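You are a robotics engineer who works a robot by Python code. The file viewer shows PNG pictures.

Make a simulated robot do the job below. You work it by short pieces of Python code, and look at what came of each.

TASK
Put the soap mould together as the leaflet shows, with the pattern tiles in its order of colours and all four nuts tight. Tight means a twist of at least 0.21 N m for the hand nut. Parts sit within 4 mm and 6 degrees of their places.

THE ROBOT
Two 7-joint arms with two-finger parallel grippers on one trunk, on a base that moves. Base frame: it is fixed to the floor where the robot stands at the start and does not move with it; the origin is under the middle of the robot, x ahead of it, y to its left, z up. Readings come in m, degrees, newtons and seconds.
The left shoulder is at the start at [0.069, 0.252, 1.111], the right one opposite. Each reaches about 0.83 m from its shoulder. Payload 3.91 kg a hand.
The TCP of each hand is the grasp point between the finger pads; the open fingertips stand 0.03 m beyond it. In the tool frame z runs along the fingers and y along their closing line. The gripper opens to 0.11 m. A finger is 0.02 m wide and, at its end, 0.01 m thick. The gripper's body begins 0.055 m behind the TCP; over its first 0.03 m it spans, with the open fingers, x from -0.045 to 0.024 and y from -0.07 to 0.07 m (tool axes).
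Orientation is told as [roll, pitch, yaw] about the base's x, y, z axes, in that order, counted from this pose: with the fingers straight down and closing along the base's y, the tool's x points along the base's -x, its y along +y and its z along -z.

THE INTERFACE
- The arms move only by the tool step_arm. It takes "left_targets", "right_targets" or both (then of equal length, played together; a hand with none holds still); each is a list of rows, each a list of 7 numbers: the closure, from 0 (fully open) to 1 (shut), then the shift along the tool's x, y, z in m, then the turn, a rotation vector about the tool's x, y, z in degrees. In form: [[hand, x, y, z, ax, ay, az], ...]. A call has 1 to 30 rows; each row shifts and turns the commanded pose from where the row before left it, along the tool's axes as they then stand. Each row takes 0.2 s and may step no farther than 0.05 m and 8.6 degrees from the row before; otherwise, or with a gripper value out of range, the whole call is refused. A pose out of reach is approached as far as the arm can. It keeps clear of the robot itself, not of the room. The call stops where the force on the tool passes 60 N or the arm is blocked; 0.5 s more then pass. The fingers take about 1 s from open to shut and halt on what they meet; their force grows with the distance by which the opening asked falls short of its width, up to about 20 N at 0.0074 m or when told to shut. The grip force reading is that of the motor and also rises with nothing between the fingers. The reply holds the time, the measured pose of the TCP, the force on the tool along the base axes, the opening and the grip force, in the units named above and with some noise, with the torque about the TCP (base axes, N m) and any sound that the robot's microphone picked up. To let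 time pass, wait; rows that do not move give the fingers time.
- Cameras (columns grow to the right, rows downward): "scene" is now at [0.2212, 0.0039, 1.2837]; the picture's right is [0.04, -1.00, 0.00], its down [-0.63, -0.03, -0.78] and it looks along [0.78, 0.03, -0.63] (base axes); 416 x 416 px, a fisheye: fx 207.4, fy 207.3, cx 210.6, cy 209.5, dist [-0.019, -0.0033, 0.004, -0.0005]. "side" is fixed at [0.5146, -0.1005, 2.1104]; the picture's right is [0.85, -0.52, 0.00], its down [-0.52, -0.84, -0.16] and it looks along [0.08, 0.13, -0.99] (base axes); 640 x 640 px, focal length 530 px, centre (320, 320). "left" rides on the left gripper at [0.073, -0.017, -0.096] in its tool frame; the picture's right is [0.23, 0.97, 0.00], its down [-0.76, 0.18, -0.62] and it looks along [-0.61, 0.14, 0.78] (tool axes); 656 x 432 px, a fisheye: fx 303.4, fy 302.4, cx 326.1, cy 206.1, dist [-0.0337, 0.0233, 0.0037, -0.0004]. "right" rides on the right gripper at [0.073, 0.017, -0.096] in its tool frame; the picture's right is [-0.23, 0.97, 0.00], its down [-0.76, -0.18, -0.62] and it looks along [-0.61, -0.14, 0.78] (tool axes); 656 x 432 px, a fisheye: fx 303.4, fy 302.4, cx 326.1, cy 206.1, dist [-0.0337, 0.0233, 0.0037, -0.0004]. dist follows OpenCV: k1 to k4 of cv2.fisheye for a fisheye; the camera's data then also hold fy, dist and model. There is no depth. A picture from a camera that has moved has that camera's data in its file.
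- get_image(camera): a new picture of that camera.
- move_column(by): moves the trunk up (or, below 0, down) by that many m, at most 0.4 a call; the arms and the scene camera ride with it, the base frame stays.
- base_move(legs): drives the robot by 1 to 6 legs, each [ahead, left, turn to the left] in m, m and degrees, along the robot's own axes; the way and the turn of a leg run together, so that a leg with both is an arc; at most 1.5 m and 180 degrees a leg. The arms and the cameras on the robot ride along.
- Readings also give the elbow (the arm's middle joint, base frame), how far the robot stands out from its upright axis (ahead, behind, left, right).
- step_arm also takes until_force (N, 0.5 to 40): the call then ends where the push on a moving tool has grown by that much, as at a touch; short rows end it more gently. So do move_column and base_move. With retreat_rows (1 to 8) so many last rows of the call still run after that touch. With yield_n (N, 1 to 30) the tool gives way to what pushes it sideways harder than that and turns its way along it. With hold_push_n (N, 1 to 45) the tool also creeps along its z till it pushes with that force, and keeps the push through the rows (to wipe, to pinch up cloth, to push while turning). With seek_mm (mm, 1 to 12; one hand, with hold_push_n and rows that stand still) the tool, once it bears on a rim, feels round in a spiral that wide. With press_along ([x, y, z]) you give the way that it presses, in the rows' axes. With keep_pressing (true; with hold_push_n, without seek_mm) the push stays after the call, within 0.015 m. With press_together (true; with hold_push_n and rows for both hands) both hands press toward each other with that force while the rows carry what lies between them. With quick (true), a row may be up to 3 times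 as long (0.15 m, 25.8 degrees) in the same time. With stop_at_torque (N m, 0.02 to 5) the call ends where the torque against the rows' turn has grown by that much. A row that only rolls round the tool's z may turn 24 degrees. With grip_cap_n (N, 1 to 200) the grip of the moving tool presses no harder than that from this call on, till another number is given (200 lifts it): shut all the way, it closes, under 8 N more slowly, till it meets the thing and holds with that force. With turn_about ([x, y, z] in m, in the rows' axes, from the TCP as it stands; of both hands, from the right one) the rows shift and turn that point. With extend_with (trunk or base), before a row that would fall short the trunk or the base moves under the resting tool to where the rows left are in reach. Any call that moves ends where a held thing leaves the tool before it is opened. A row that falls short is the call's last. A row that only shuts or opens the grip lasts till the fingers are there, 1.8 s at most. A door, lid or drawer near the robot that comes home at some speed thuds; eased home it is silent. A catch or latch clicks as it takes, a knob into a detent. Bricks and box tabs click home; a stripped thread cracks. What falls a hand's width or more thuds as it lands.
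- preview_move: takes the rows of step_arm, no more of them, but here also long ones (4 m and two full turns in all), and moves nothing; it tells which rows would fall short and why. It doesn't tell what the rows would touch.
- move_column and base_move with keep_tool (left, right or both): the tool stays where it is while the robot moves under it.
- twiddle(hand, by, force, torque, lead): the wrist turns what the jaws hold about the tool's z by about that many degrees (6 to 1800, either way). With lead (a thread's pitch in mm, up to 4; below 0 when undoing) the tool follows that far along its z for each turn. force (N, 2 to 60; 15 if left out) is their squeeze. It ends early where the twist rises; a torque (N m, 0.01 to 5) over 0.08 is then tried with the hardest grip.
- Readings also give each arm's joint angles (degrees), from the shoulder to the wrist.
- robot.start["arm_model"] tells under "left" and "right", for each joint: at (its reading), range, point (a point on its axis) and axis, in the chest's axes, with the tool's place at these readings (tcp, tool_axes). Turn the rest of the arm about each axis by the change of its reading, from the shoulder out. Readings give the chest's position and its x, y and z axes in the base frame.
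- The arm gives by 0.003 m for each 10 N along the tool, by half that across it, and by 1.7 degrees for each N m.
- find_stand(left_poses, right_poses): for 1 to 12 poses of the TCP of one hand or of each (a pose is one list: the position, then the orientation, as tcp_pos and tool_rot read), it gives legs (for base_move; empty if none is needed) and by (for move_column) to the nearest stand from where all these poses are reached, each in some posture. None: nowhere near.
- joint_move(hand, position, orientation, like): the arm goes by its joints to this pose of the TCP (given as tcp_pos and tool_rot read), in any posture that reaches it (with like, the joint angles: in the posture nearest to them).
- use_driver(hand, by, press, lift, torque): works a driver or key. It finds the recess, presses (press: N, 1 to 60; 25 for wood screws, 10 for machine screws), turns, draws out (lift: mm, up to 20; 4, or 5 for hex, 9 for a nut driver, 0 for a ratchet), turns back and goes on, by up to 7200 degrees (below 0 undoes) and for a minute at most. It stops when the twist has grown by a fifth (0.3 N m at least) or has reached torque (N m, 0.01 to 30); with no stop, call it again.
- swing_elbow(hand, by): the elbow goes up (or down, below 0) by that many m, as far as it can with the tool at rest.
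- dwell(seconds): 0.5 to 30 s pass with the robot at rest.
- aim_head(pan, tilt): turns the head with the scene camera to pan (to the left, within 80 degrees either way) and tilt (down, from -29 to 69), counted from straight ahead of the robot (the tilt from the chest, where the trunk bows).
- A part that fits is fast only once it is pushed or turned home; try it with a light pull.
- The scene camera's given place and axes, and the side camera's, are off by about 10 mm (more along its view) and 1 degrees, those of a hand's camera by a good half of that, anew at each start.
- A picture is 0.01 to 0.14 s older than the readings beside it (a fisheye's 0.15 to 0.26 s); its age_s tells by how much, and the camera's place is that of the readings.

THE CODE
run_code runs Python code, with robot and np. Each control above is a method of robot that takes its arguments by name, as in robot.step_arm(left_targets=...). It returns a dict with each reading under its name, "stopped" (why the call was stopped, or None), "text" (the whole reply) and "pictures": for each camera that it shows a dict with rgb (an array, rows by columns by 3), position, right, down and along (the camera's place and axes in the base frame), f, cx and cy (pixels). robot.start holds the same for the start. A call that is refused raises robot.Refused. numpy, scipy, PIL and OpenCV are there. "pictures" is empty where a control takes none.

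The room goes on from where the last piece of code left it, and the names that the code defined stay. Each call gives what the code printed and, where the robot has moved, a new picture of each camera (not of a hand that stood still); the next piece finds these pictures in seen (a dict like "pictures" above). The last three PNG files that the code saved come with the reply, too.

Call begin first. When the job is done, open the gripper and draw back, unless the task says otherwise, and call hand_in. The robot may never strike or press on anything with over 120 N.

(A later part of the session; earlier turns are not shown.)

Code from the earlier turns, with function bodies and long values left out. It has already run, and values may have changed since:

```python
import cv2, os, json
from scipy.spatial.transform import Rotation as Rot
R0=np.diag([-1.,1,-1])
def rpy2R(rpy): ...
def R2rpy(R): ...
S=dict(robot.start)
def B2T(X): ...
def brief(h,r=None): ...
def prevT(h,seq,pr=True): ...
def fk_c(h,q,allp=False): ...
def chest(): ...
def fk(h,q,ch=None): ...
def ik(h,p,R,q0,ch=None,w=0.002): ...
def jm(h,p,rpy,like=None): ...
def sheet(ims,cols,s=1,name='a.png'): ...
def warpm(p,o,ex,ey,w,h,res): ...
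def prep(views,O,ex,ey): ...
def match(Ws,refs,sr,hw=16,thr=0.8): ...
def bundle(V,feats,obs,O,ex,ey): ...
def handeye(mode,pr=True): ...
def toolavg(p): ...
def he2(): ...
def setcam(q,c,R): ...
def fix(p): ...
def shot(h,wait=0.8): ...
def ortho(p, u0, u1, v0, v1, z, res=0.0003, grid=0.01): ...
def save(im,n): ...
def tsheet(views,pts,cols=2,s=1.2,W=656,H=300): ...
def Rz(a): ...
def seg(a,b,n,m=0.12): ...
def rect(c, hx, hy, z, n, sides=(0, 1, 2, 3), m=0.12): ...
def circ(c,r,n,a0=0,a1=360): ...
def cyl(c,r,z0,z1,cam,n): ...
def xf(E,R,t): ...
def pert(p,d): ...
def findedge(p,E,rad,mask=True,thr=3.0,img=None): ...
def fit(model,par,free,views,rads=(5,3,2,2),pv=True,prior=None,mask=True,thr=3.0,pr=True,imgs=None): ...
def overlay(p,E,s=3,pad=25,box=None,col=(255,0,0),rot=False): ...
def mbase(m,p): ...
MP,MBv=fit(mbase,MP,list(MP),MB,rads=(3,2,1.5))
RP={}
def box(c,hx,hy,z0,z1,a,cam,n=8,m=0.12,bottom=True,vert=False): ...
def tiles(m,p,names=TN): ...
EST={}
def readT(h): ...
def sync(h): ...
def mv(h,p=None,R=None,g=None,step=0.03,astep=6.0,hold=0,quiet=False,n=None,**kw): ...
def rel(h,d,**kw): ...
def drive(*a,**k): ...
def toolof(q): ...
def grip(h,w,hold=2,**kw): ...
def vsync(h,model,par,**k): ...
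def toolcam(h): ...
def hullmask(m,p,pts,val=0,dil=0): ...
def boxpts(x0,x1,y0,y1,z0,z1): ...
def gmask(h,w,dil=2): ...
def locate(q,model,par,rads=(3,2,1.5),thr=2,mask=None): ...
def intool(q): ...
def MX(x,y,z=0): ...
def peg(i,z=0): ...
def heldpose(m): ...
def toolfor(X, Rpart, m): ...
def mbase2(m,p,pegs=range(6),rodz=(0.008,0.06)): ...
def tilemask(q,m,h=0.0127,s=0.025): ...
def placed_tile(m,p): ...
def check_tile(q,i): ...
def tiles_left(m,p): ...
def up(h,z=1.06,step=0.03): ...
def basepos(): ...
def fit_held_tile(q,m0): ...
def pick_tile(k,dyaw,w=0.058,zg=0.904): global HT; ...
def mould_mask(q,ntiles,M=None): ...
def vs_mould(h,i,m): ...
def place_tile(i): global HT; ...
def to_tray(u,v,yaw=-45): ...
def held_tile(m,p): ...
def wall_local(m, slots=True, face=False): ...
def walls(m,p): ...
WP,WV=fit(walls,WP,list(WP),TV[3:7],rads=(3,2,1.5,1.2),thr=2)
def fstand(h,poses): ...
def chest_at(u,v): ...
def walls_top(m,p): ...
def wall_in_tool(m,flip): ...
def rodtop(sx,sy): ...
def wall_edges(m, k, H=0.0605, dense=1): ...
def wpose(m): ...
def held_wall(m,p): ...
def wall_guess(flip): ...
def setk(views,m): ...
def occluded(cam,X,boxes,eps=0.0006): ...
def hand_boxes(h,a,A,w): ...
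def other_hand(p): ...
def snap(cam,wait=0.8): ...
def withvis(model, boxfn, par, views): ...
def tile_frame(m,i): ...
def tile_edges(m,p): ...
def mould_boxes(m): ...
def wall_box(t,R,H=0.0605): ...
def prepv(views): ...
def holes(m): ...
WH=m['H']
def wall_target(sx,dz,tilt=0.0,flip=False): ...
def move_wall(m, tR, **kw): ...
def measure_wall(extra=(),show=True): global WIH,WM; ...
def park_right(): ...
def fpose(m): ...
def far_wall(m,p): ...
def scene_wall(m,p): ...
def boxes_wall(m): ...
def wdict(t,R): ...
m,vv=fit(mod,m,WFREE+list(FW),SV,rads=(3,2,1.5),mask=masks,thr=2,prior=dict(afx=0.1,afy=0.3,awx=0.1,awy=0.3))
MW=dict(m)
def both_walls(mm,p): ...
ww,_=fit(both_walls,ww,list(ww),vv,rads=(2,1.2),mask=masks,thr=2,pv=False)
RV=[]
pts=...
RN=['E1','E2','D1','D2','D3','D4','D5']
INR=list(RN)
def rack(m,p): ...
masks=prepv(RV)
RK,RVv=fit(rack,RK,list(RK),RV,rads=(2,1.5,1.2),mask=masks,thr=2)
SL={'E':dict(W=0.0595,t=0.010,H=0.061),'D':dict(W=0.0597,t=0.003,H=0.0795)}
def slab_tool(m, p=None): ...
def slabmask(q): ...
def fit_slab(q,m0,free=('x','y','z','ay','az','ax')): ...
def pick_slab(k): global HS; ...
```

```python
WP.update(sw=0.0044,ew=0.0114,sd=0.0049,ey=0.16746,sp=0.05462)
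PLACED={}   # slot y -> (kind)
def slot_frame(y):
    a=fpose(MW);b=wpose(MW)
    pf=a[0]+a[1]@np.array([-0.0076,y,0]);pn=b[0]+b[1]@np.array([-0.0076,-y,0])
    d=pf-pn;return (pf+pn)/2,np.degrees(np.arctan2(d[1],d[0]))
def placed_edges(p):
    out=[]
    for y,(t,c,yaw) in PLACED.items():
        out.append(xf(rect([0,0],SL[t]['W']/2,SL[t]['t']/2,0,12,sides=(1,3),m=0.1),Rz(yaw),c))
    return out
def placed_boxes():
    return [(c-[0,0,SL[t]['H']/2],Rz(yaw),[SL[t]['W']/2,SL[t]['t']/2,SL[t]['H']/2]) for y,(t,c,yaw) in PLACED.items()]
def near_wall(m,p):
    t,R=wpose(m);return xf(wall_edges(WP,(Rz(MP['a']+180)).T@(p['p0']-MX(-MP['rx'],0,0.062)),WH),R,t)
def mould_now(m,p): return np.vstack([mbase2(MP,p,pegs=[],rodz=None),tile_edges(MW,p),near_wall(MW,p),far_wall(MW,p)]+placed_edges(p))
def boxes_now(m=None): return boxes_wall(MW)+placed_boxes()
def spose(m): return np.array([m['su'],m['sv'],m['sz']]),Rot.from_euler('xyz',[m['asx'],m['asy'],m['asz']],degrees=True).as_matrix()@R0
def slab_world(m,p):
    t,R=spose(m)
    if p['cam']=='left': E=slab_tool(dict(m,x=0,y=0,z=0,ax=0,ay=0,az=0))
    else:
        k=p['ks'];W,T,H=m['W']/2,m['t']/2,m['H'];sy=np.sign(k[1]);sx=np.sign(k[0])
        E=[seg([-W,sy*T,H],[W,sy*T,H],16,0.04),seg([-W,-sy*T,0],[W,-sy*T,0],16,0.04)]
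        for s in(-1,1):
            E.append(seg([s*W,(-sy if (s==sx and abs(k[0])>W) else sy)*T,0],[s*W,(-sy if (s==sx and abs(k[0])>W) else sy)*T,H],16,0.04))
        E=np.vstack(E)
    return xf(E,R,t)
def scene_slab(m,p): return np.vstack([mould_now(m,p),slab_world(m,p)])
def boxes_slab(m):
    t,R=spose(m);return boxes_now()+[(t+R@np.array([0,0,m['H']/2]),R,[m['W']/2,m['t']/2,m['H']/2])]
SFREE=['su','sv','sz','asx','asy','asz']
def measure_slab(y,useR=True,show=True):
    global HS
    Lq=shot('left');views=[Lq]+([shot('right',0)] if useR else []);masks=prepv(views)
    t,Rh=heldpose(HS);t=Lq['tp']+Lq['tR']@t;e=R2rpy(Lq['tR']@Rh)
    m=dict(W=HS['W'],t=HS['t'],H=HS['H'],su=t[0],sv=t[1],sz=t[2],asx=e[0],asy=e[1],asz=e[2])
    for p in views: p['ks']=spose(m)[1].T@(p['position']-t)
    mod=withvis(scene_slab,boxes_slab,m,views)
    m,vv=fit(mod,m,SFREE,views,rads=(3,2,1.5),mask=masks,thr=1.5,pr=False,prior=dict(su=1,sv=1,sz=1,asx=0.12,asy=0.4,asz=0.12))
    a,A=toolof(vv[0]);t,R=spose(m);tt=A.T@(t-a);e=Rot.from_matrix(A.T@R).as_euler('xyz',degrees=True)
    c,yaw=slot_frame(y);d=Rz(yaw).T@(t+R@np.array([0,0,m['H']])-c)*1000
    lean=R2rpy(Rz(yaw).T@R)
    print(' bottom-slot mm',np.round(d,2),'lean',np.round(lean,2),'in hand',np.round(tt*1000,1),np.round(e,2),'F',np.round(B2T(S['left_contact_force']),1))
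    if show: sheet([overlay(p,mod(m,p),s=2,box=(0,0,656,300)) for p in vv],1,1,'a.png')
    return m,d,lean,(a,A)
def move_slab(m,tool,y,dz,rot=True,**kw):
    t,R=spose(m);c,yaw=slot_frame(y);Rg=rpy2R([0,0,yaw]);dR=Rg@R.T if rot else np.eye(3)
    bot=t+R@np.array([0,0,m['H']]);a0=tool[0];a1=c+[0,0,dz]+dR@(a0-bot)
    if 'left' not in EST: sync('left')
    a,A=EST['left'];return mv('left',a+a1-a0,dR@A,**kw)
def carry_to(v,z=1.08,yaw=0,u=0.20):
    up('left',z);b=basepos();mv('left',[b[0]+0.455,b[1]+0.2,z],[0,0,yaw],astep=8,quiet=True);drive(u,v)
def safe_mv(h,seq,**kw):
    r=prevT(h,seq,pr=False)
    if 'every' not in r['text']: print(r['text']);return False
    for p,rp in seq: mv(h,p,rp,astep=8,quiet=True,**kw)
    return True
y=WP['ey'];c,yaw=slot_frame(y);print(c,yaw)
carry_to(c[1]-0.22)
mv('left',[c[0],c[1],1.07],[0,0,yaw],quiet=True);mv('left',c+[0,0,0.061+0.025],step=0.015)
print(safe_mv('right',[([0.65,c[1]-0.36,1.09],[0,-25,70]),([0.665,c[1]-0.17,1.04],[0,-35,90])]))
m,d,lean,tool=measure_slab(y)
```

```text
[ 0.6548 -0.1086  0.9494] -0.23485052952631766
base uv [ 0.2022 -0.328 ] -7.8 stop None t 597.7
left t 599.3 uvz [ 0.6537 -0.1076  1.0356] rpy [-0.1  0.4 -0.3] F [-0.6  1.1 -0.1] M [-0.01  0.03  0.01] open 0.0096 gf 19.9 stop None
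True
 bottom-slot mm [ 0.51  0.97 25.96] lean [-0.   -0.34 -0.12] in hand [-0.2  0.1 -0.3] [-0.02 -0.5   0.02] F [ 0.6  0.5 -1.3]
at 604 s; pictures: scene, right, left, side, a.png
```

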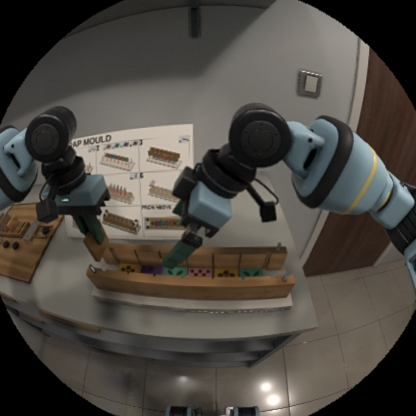

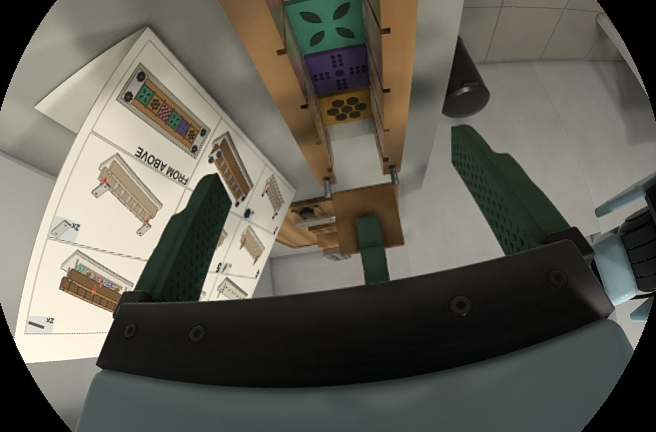

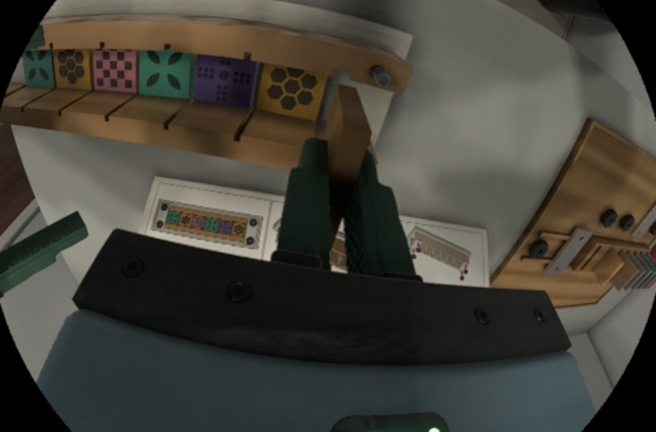

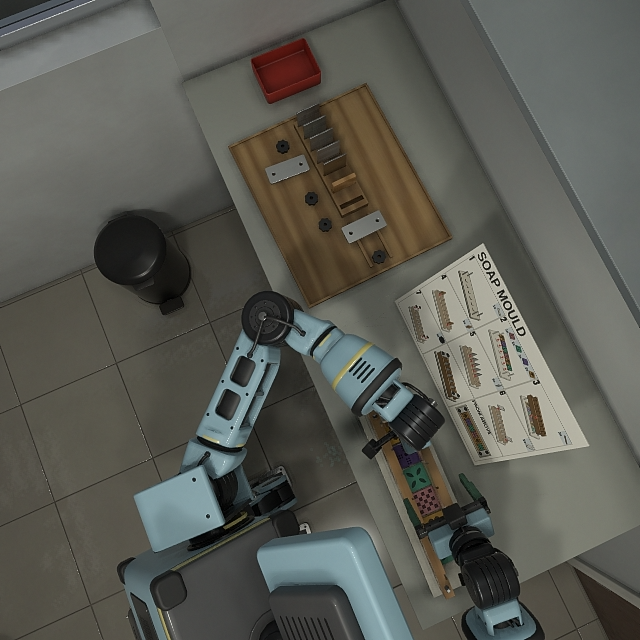

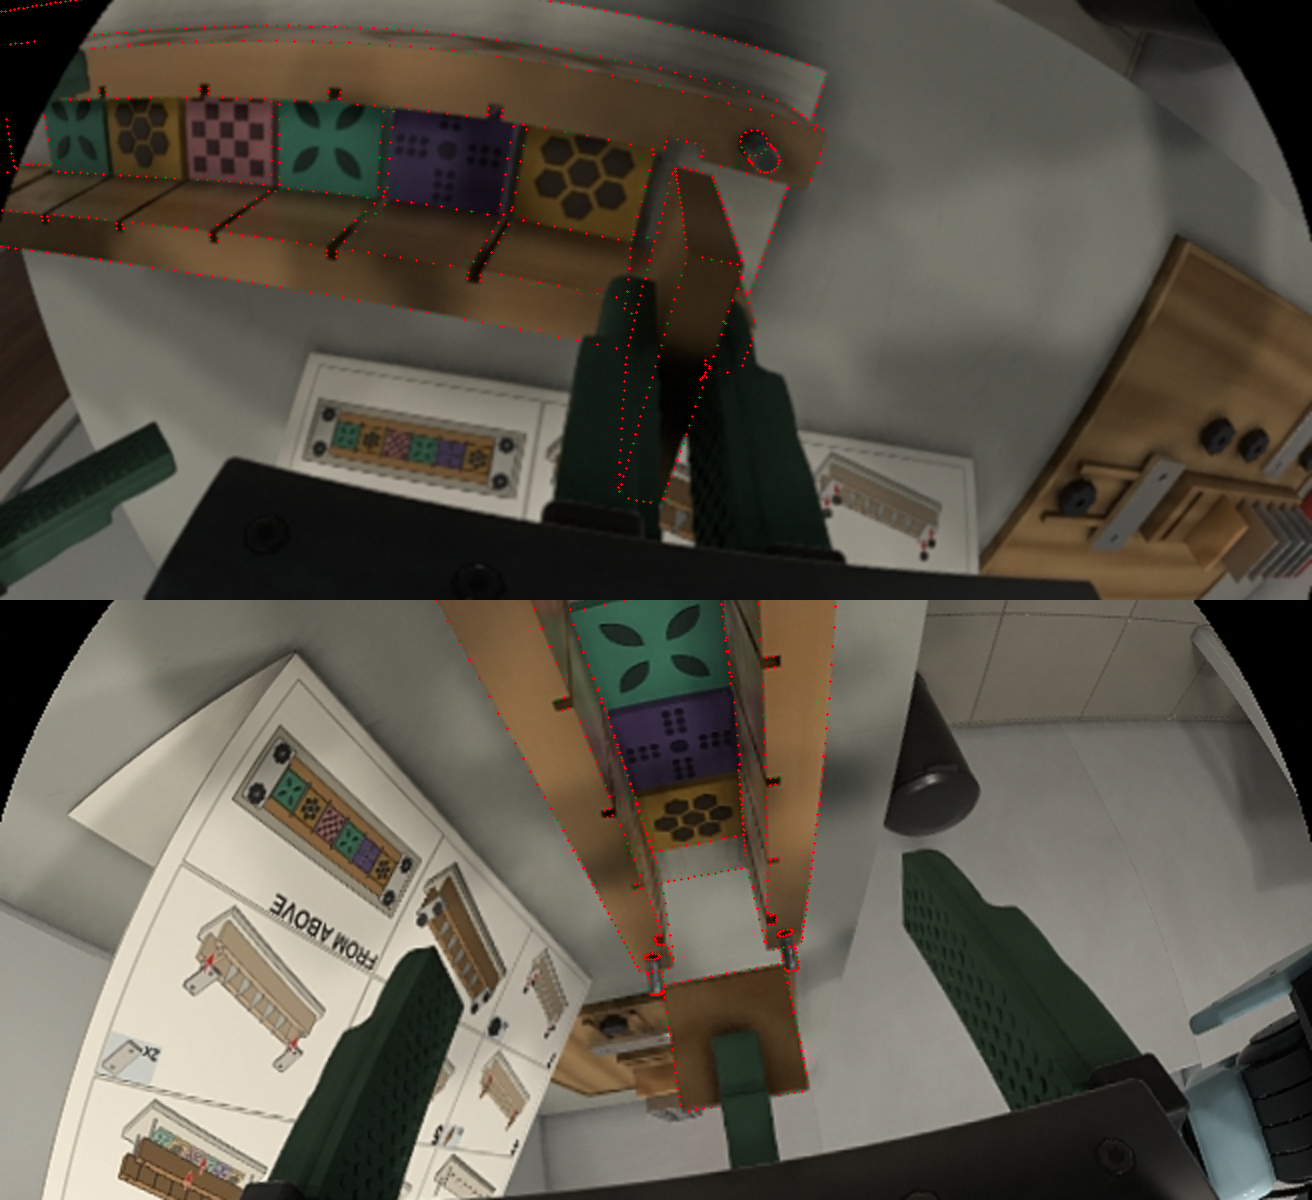

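```python
def insert_slab(y,m,tool,tol=0.45):
    for it in range(5):
        move_slab(m,tool,y,0.003,rot=(it==0),step=0.006,quiet=True);m,d,lean,tool=measure_slab(y)
        if np.abs(d[:2]).max()<tol and abs(lean[2])<0.6: break
    r=rel('left',[0,0,-(d[2]/1000+0.008)],step=0.001,until_force=3,quiet=True)
    m,d,lean,tool=measure_slab(y)
    if r['stopped'] or d[2]>-5: print('not entered');return m,d,tool,False
    for it in range(7):
        dd=-0.6*d[:2]/1000
        r=rel('left',[dd[0],dd[1],-min(0.02,0.0622+d[2]/1000+0.003)],step=0.0025,until_force=5,quiet=True)
        m,d,lean,tool=measure_slab(y)
        if r['stopped']: break
    return m,d,tool,bool(r['stopped']) and d[2]<-60.5
m,d,tool,ok=insert_slab(y,m,tool);print(ok)
```

```text
bottom-slot mm [ 0.65 -0.27  2.43] lean [-0.02 -0.25 -0.18] in hand [-0.3  0.1 -0.2] [ 0.02 -0.48  0.05] F [ 0.2  0.2 -0.7]
 bottom-slot mm [-0.29 -0.21  3.37] lean [ 0.01 -0.19 -0.18] in hand [-0.3  0.  -0.3] [-0.02 -0.42  0.06] F [-0.7  0.1 -1. ]
 bottom-slot mm [-1.26  0.2  -7.18] lean [-0.01  0.13 -0.1 ] in hand [-0.2  0.  -0.2] [ 0.02 -0.11 -0.02] F [-0.7 -1.  -0.5]
 bottom-slot mm [ -0.64   0.11 -26.93] lean [ 0.01  0.16 -0.11] in hand [-0.1  0.  -0.4] [-0.02 -0.09 -0.02] F [ 0.4 -0.4 -0.3]
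 bottom-slot mm [  0.68   0.35 -47.16] lean [ 0.01  0.04 -0.03] in hand [-0.1  0.1 -0.3] [-0.07 -0.22 -0.1 ] F [-0.1 -0.3  0.2]
left t 618.3 uvz [ 0.655  -0.1092  0.948 ] rpy [-0.1  0.3 -0.3] F [ 0.5 -0.   0.7] M [-0.01  0.03  0.02] open 0.0096 gf 20.4 stop stopped in row 8 (left hand): the force on the tool changed by as much as was asked; the commanded pose now lies on the row's line, as far along as the tool got
 bottom-slot mm [  0.68   0.23 -61.48] lean [-0.07 -0.   -0.11] in hand [ 0.1 -0.1 -0.3] [ 0.07 -0.24 -0.01] F [0.2 1.  0. ]
True
at 619 s; pictures: scene, left, side, a.png
```

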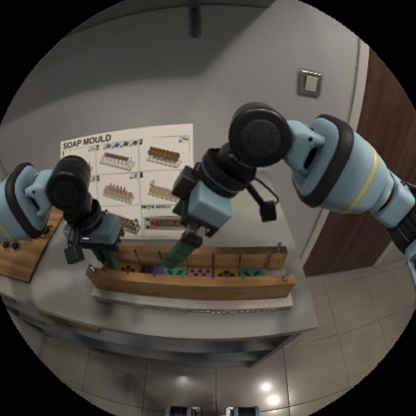

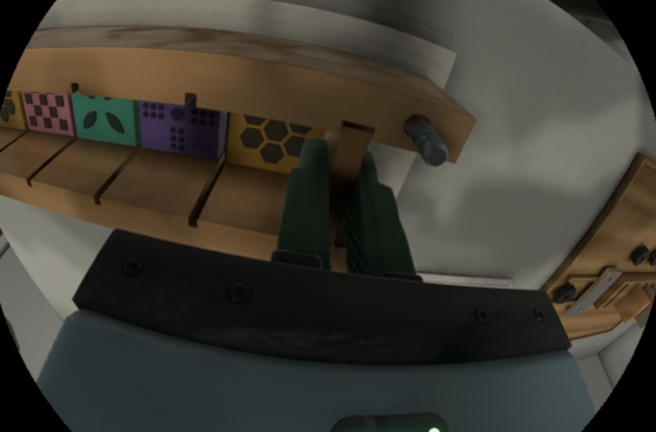

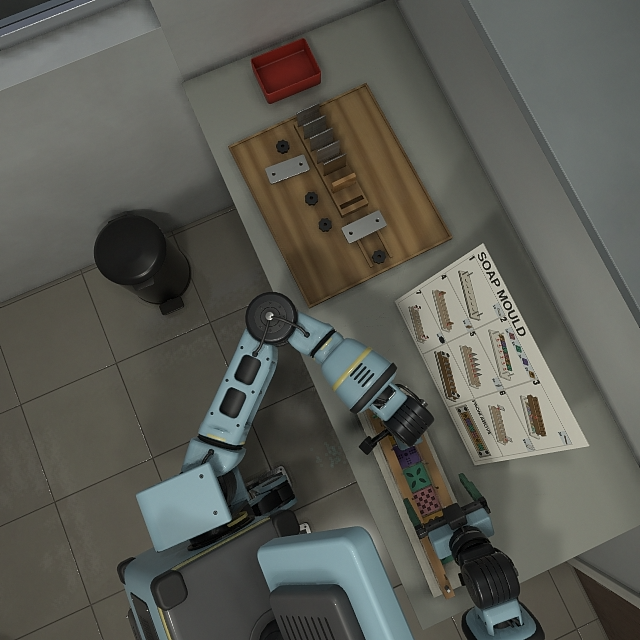

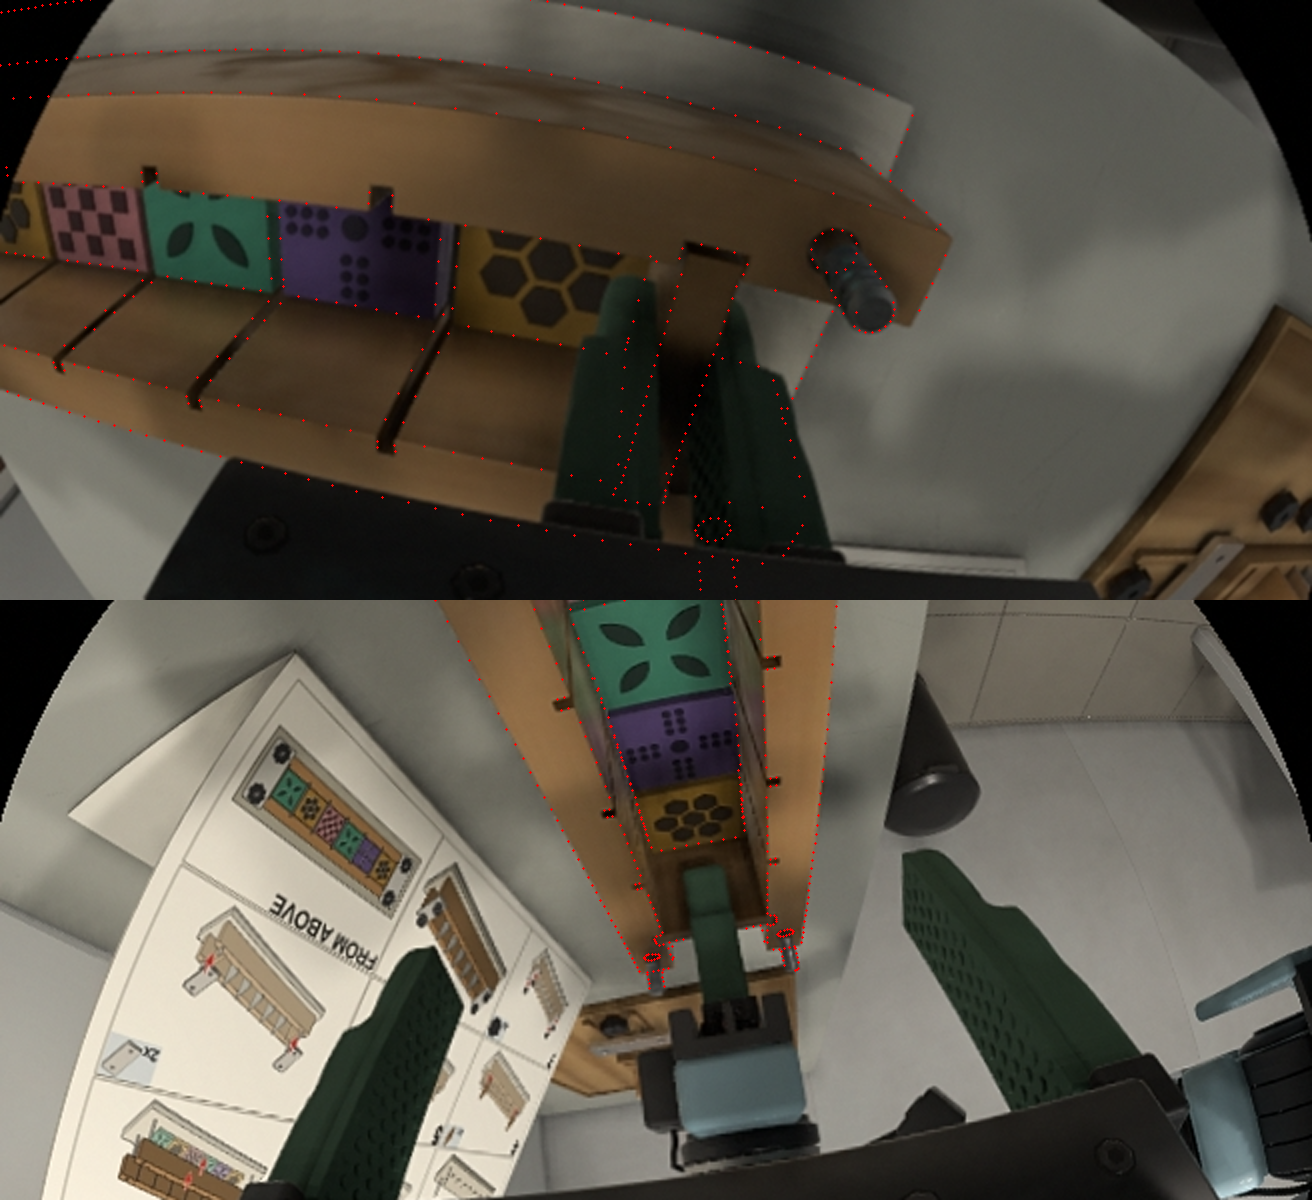

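```python
def release_slab(y,t,m):
    grip('left',SL[t]['t']+0.009)
    sync('left');rel('left',[0,0,0.045],step=0.01,quiet=True);up('left',1.07)
    tt,R=spose(m);c,yaw=slot_frame(y);PLACED[y]=(t,np.array([tt[0],tt[1],tt[2]]),yaw)
def right_away():
    sync('right');p,R=EST['right'];mv('right',[p[0],p[1]-0.08,1.09],[0,-25,70],quiet=True);park_right()
def go_slot(y,t):
    c,yaw=slot_frame(y)
    carry_to(c[1]-0.22)
    mv('left',[c[0],c[1],1.08],[0,0,yaw],quiet=True);mv('left',c+[0,0,SL[t]['H']+0.025],step=0.015,quiet=True)
    ok=safe_mv('right',[([0.65,c[1]-0.36,1.09],[0,-25,70]),([0.665,c[1]-0.17,1.04],[0,-35,90])])
    return measure_slab(y)
release_slab(y,'E',m);right_away()
to_tray(0.22,0.15,0)
pick_slab('E2')
y=-WP['ey']
m,d,lean,tool=go_slot(y,'E')
```

```text
left t 620.0 uvz [ 0.6551 -0.1091  0.948 ] rpy [-0.1  0.3 -0.3] F [ 1.   0.1 -0.5] M [ 0.02  0.03 -0.01] open 0.0197 gf 0.0 stop None
base uv [0.2209 0.1482] -7.9 stop None t 632.8
{} n [176] med px [0.2]
 vis-est [-0.44 -0.28 -0.5 ] vis-read [ 0.48  0.01 -0.78]
left t 638.4 uvz [0.7781 0.4405 0.9308] rpy [0.  0.  3.1] F [ 0.2 -0.6 -0.3] M [-0.02  0.01  0.  ] open 0.0197 gf 0.2 stop None
left t 639.3 uvz [0.7782 0.4401 0.9307] rpy [0.4 0.  3. ] F [-0.6  0.   0.1] M [ 0.02 -0.05  0.  ] open 0.0093 gf 20.1 stop None
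left t 641.3 uvz [0.7792 0.4432 0.9522] rpy [0.4 0.  3. ] F [ 0.1 -0.5 -0.4] M [-0.01 -0.03  0.  ] open 0.0093 gf 19.9 stop None
left t 643.0 uvz [0.7784 0.4412 1.041 ] rpy [0.4 0.  3. ] F [-0.   0.3 -1. ] M [-0.01  0.04  0.01] open 0.0093 gf 19.9 stop None
{'x': -0.01, 'y': -0.03, 'z': 0.72, 'ay': -0.39, 'az': 0.03, 'ax': 0.06} n [57] med px [0.2]
base uv [ 0.2005 -0.6705] -7.9 stop None t 653.5
 bottom-slot mm [ 1.12  0.23 24.29] lean [ 0.12 -0.47  0.13] in hand [ 0.  -0.   0.5] [-0.02 -0.33 -0.06] F [0.6 0.5 0.4]
at 661 s; pictures: scene, right, left, side, b.png, a.png
```

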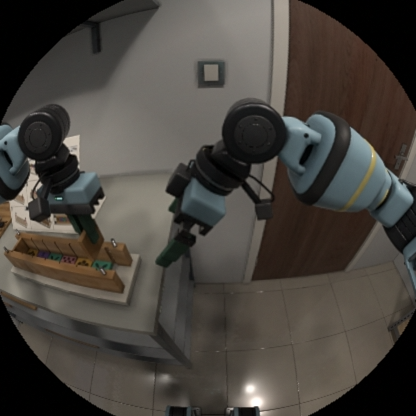

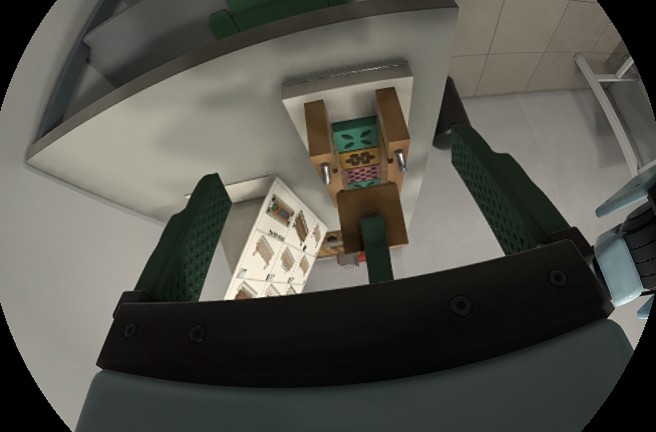

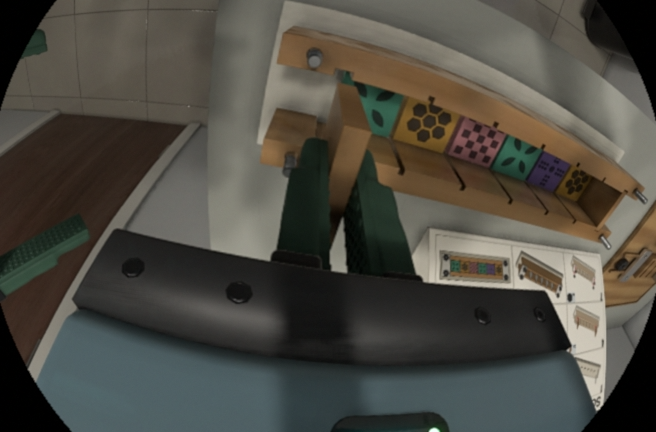

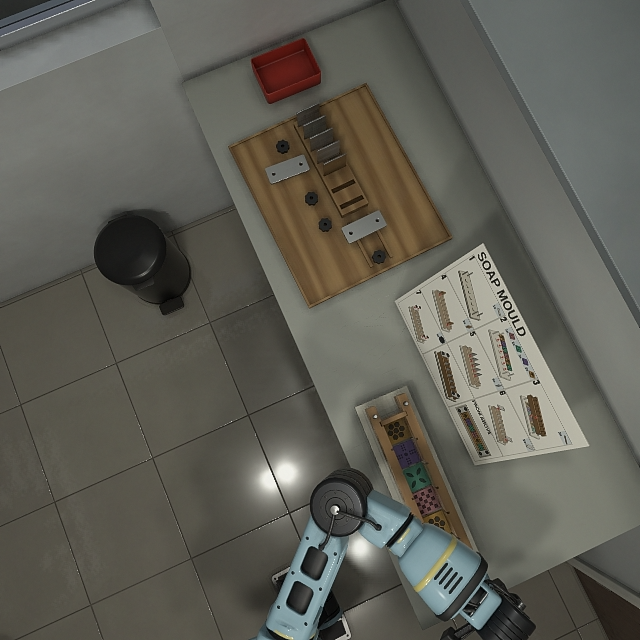

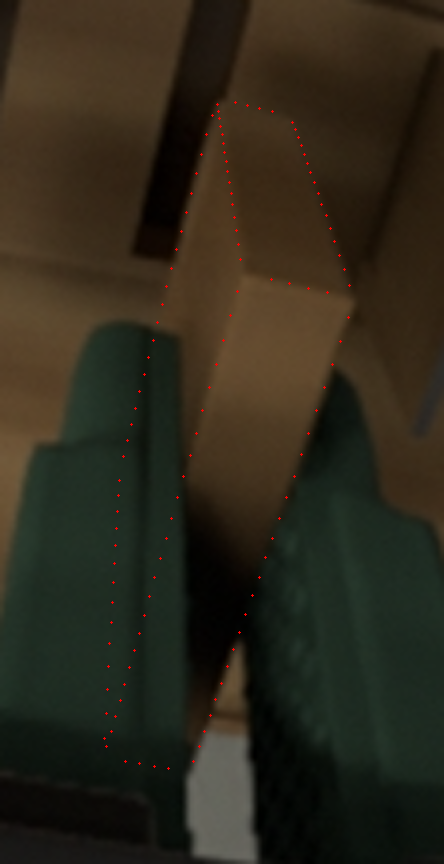

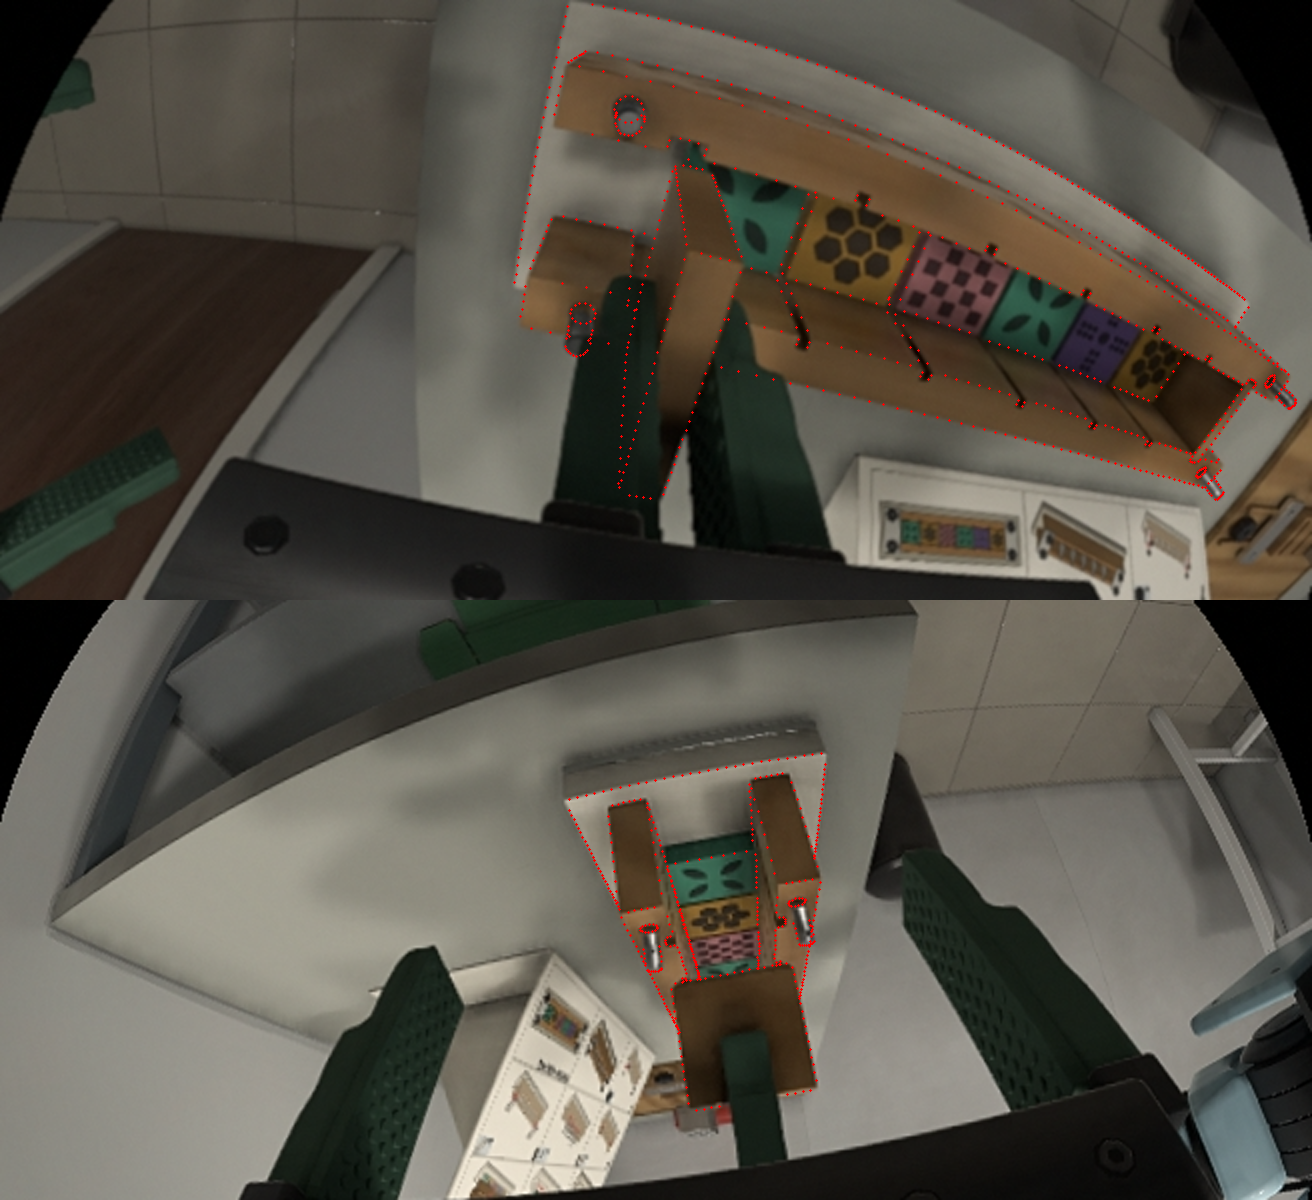

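```python
m,d,tool,ok=insert_slab(y,m,tool);print(ok)
if ok:
    os.replace('a.png','c.png')
    release_slab(y,'E',m);right_away()
    to_tray(0.22,0.15,0)
    pick_slab('D1')
```

```text
bottom-slot mm [-0.05  0.88  2.73] lean [0.15 0.16 0.09] in hand [-0.   0.1  0.8] [-0.05 -0.27 -0.05] F [ 0.1 -0.2  0.2]
 bottom-slot mm [-0.07 -0.2   2.98] lean [0.19 0.2  0.06] in hand [0.1 0.  0.4] [-0.07 -0.28 -0.02] F [ 0.4 -0.2 -0.1]
 bottom-slot mm [-0.92 -0.29 -8.18] lean [0.18 0.24 0.11] in hand [0.1 0.  0.4] [-0.05 -0.16 -0.05] F [ 0.9 -0.4 -1. ]
 bottom-slot mm [  0.23  -0.26 -27.76] lean [0.14 0.28 0.1 ] in hand [0.2 0.  0.2] [-0.03 -0.18 -0.05] F [-0.1  0.1 -0.6]
 bottom-slot mm [  0.37  -0.42 -48.06] lean [0.12 0.36 0.06] in hand [0.1 0.  0.4] [ 0.01 -0.12  0.  ] F [-0.3  0.1 -0.4]
left t 675.4 uvz [ 0.6484 -0.4463  0.9488] rpy [ 0.1  0.1 -0.1] F [-0.1  0.2  1.3] M [-0.01  0.04  0.01] open 0.0093 gf 19.5 stop stopped in row 7 (left hand): the force on the tool changed by as much as was asked; the commanded pose now lies on the row's line, as far along as the tool got
 bottom-slot mm [ -0.6   -0.51 -60.81] lean [ 0.1  -0.16  0.04] in hand [ 1.1 -0.  -0.2] [ 0.06 -0.2   0.04] F [-0.   0.1  0.4]
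True
left t 677.1 uvz [ 0.6486 -0.4464  0.9488] rpy [ 0.1  0.7 -0.1] F [ 1.   0.1 -0.5] M [ 0.   -0.01  0.01] open 0.0194 gf 0.0 stop None
  ! off by [ 1.5 -2.   2.5] 0.1
base uv [0.2187 0.1424] -8.0 stop None t 692.8
{} n [147] med px [0.15]
 vis-est [ 1.12 -1.42  0.54] vis-read [ 0.19  0.16 -0.94]
left t 698.9 uvz [0.777  0.4895 0.9482] rpy [0.  0.  3.4] F [0.  0.  0.7] M [-0.02  0.01 -0.01] open 0.0122 gf 0.1 stop None
left t 699.9 uvz [0.7764 0.4884 0.9491] rpy [-0.2  0.   2.9] F [-0.3 -2.3 -0.7] M [-0.15  0.01  0.07] open 0.0027 gf 20.2 stop None
left t 701.9 uvz [0.776  0.4907 0.9717] rpy [0.2 0.1 2.9] F [ 0.1  0.3 -1. ] M [ 0.02  0.03 -0.01] open 0.0027 gf 19.6 stop None
left t 703.8 uvz [0.7758 0.4901 1.0579] rpy [0.1 0.  2.9] F [ 1.1  0.3 -1.2] M [-0.    0.01 -0.02] open 0.0027 gf 19.9 stop None
{'x': -0.45, 'y': 0.05, 'z': -0.61, 'ay': 0.06, 'az': 0.02, 'ax': -0.04} n [46] med px [0.22]
at 705 s; pictures: scene, right, left, side, c.png, a.png, b.png
```

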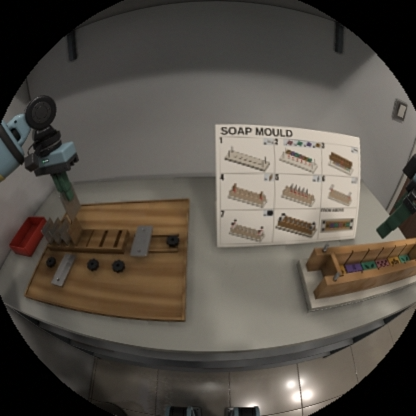

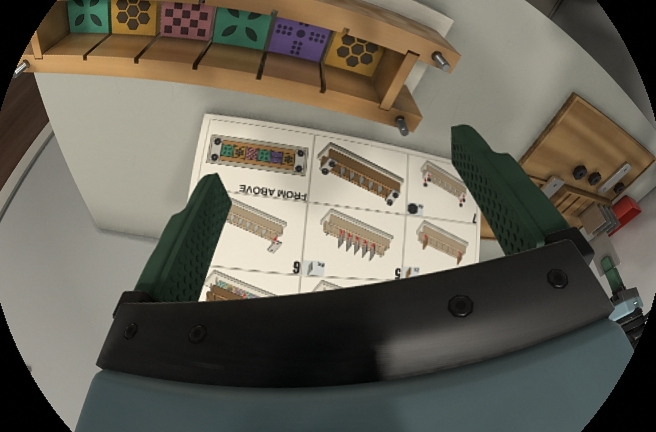

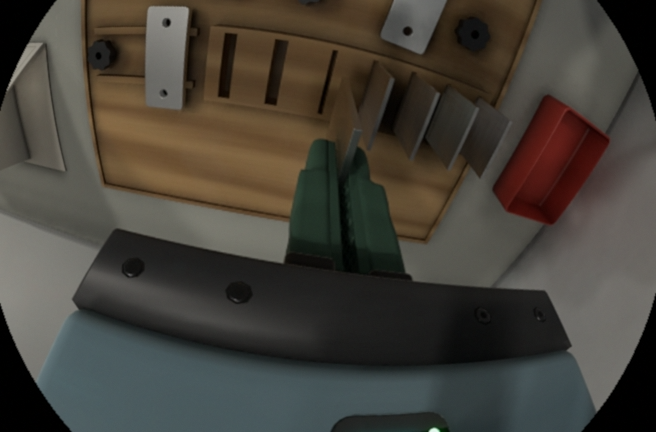

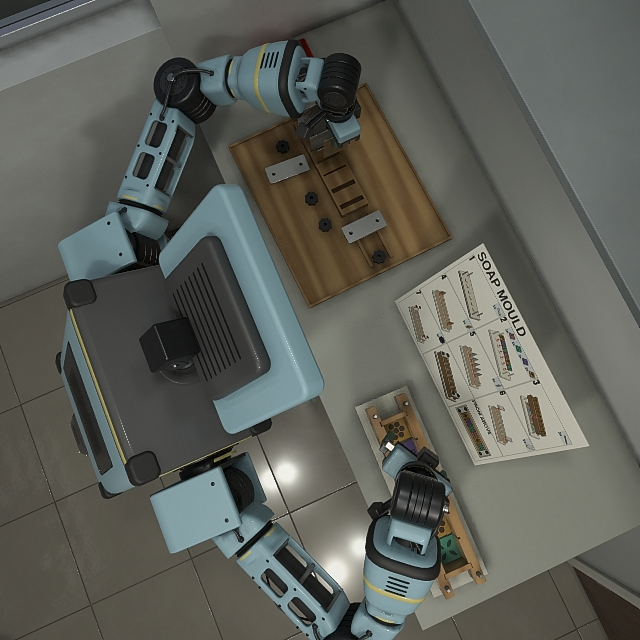

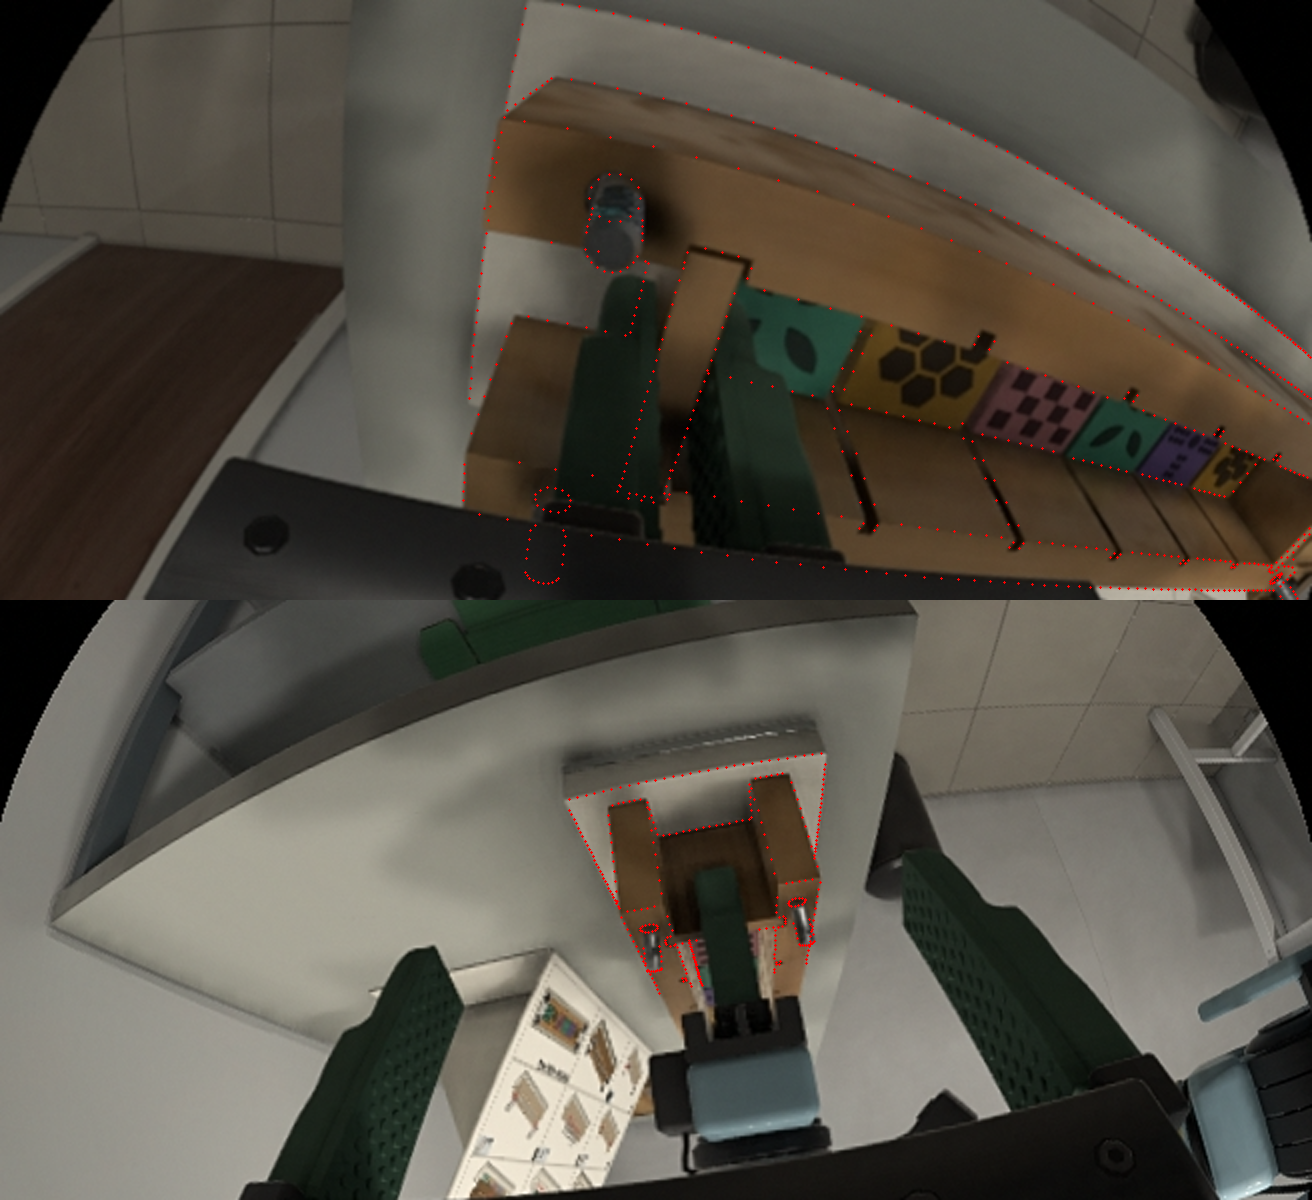

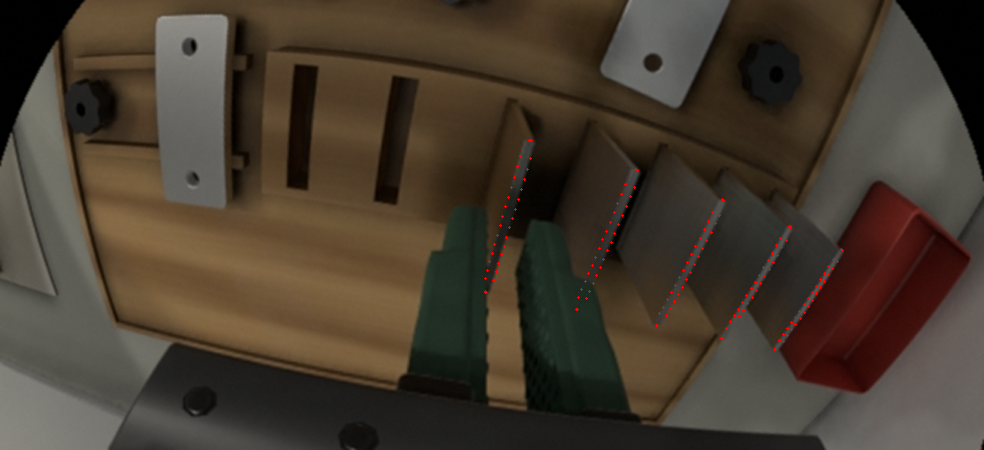

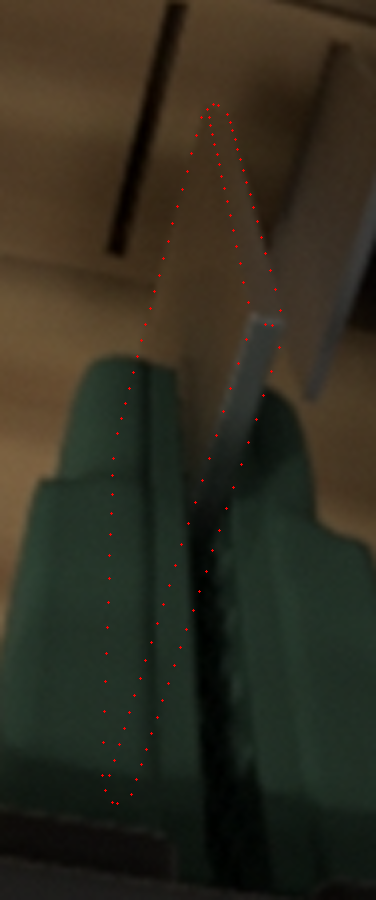

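```python
y=2*WP['sp']
SFREE=['su','sv','sz','asx','asy','asz','W','H']
m,d,lean,tool=go_slot(y,'D');print(m['W'],m['H'])
SFREE=['su','sv','sz','asx','asy','asz']
```

```text
base uv [ 0.1969 -0.3832] -8.4 stop None t 712.4
 bottom-slot mm [-0.05 -0.54 24.63] lean [-0.07  0.09  0.24] in hand [-0.4  0.2  0.4] [0.05 0.03 0.01] F [ 0.6 -0.4 -0.9]
0.05958437533165864 0.0794263323762056
at 719 s; pictures: scene, right, left, side, a.png
```

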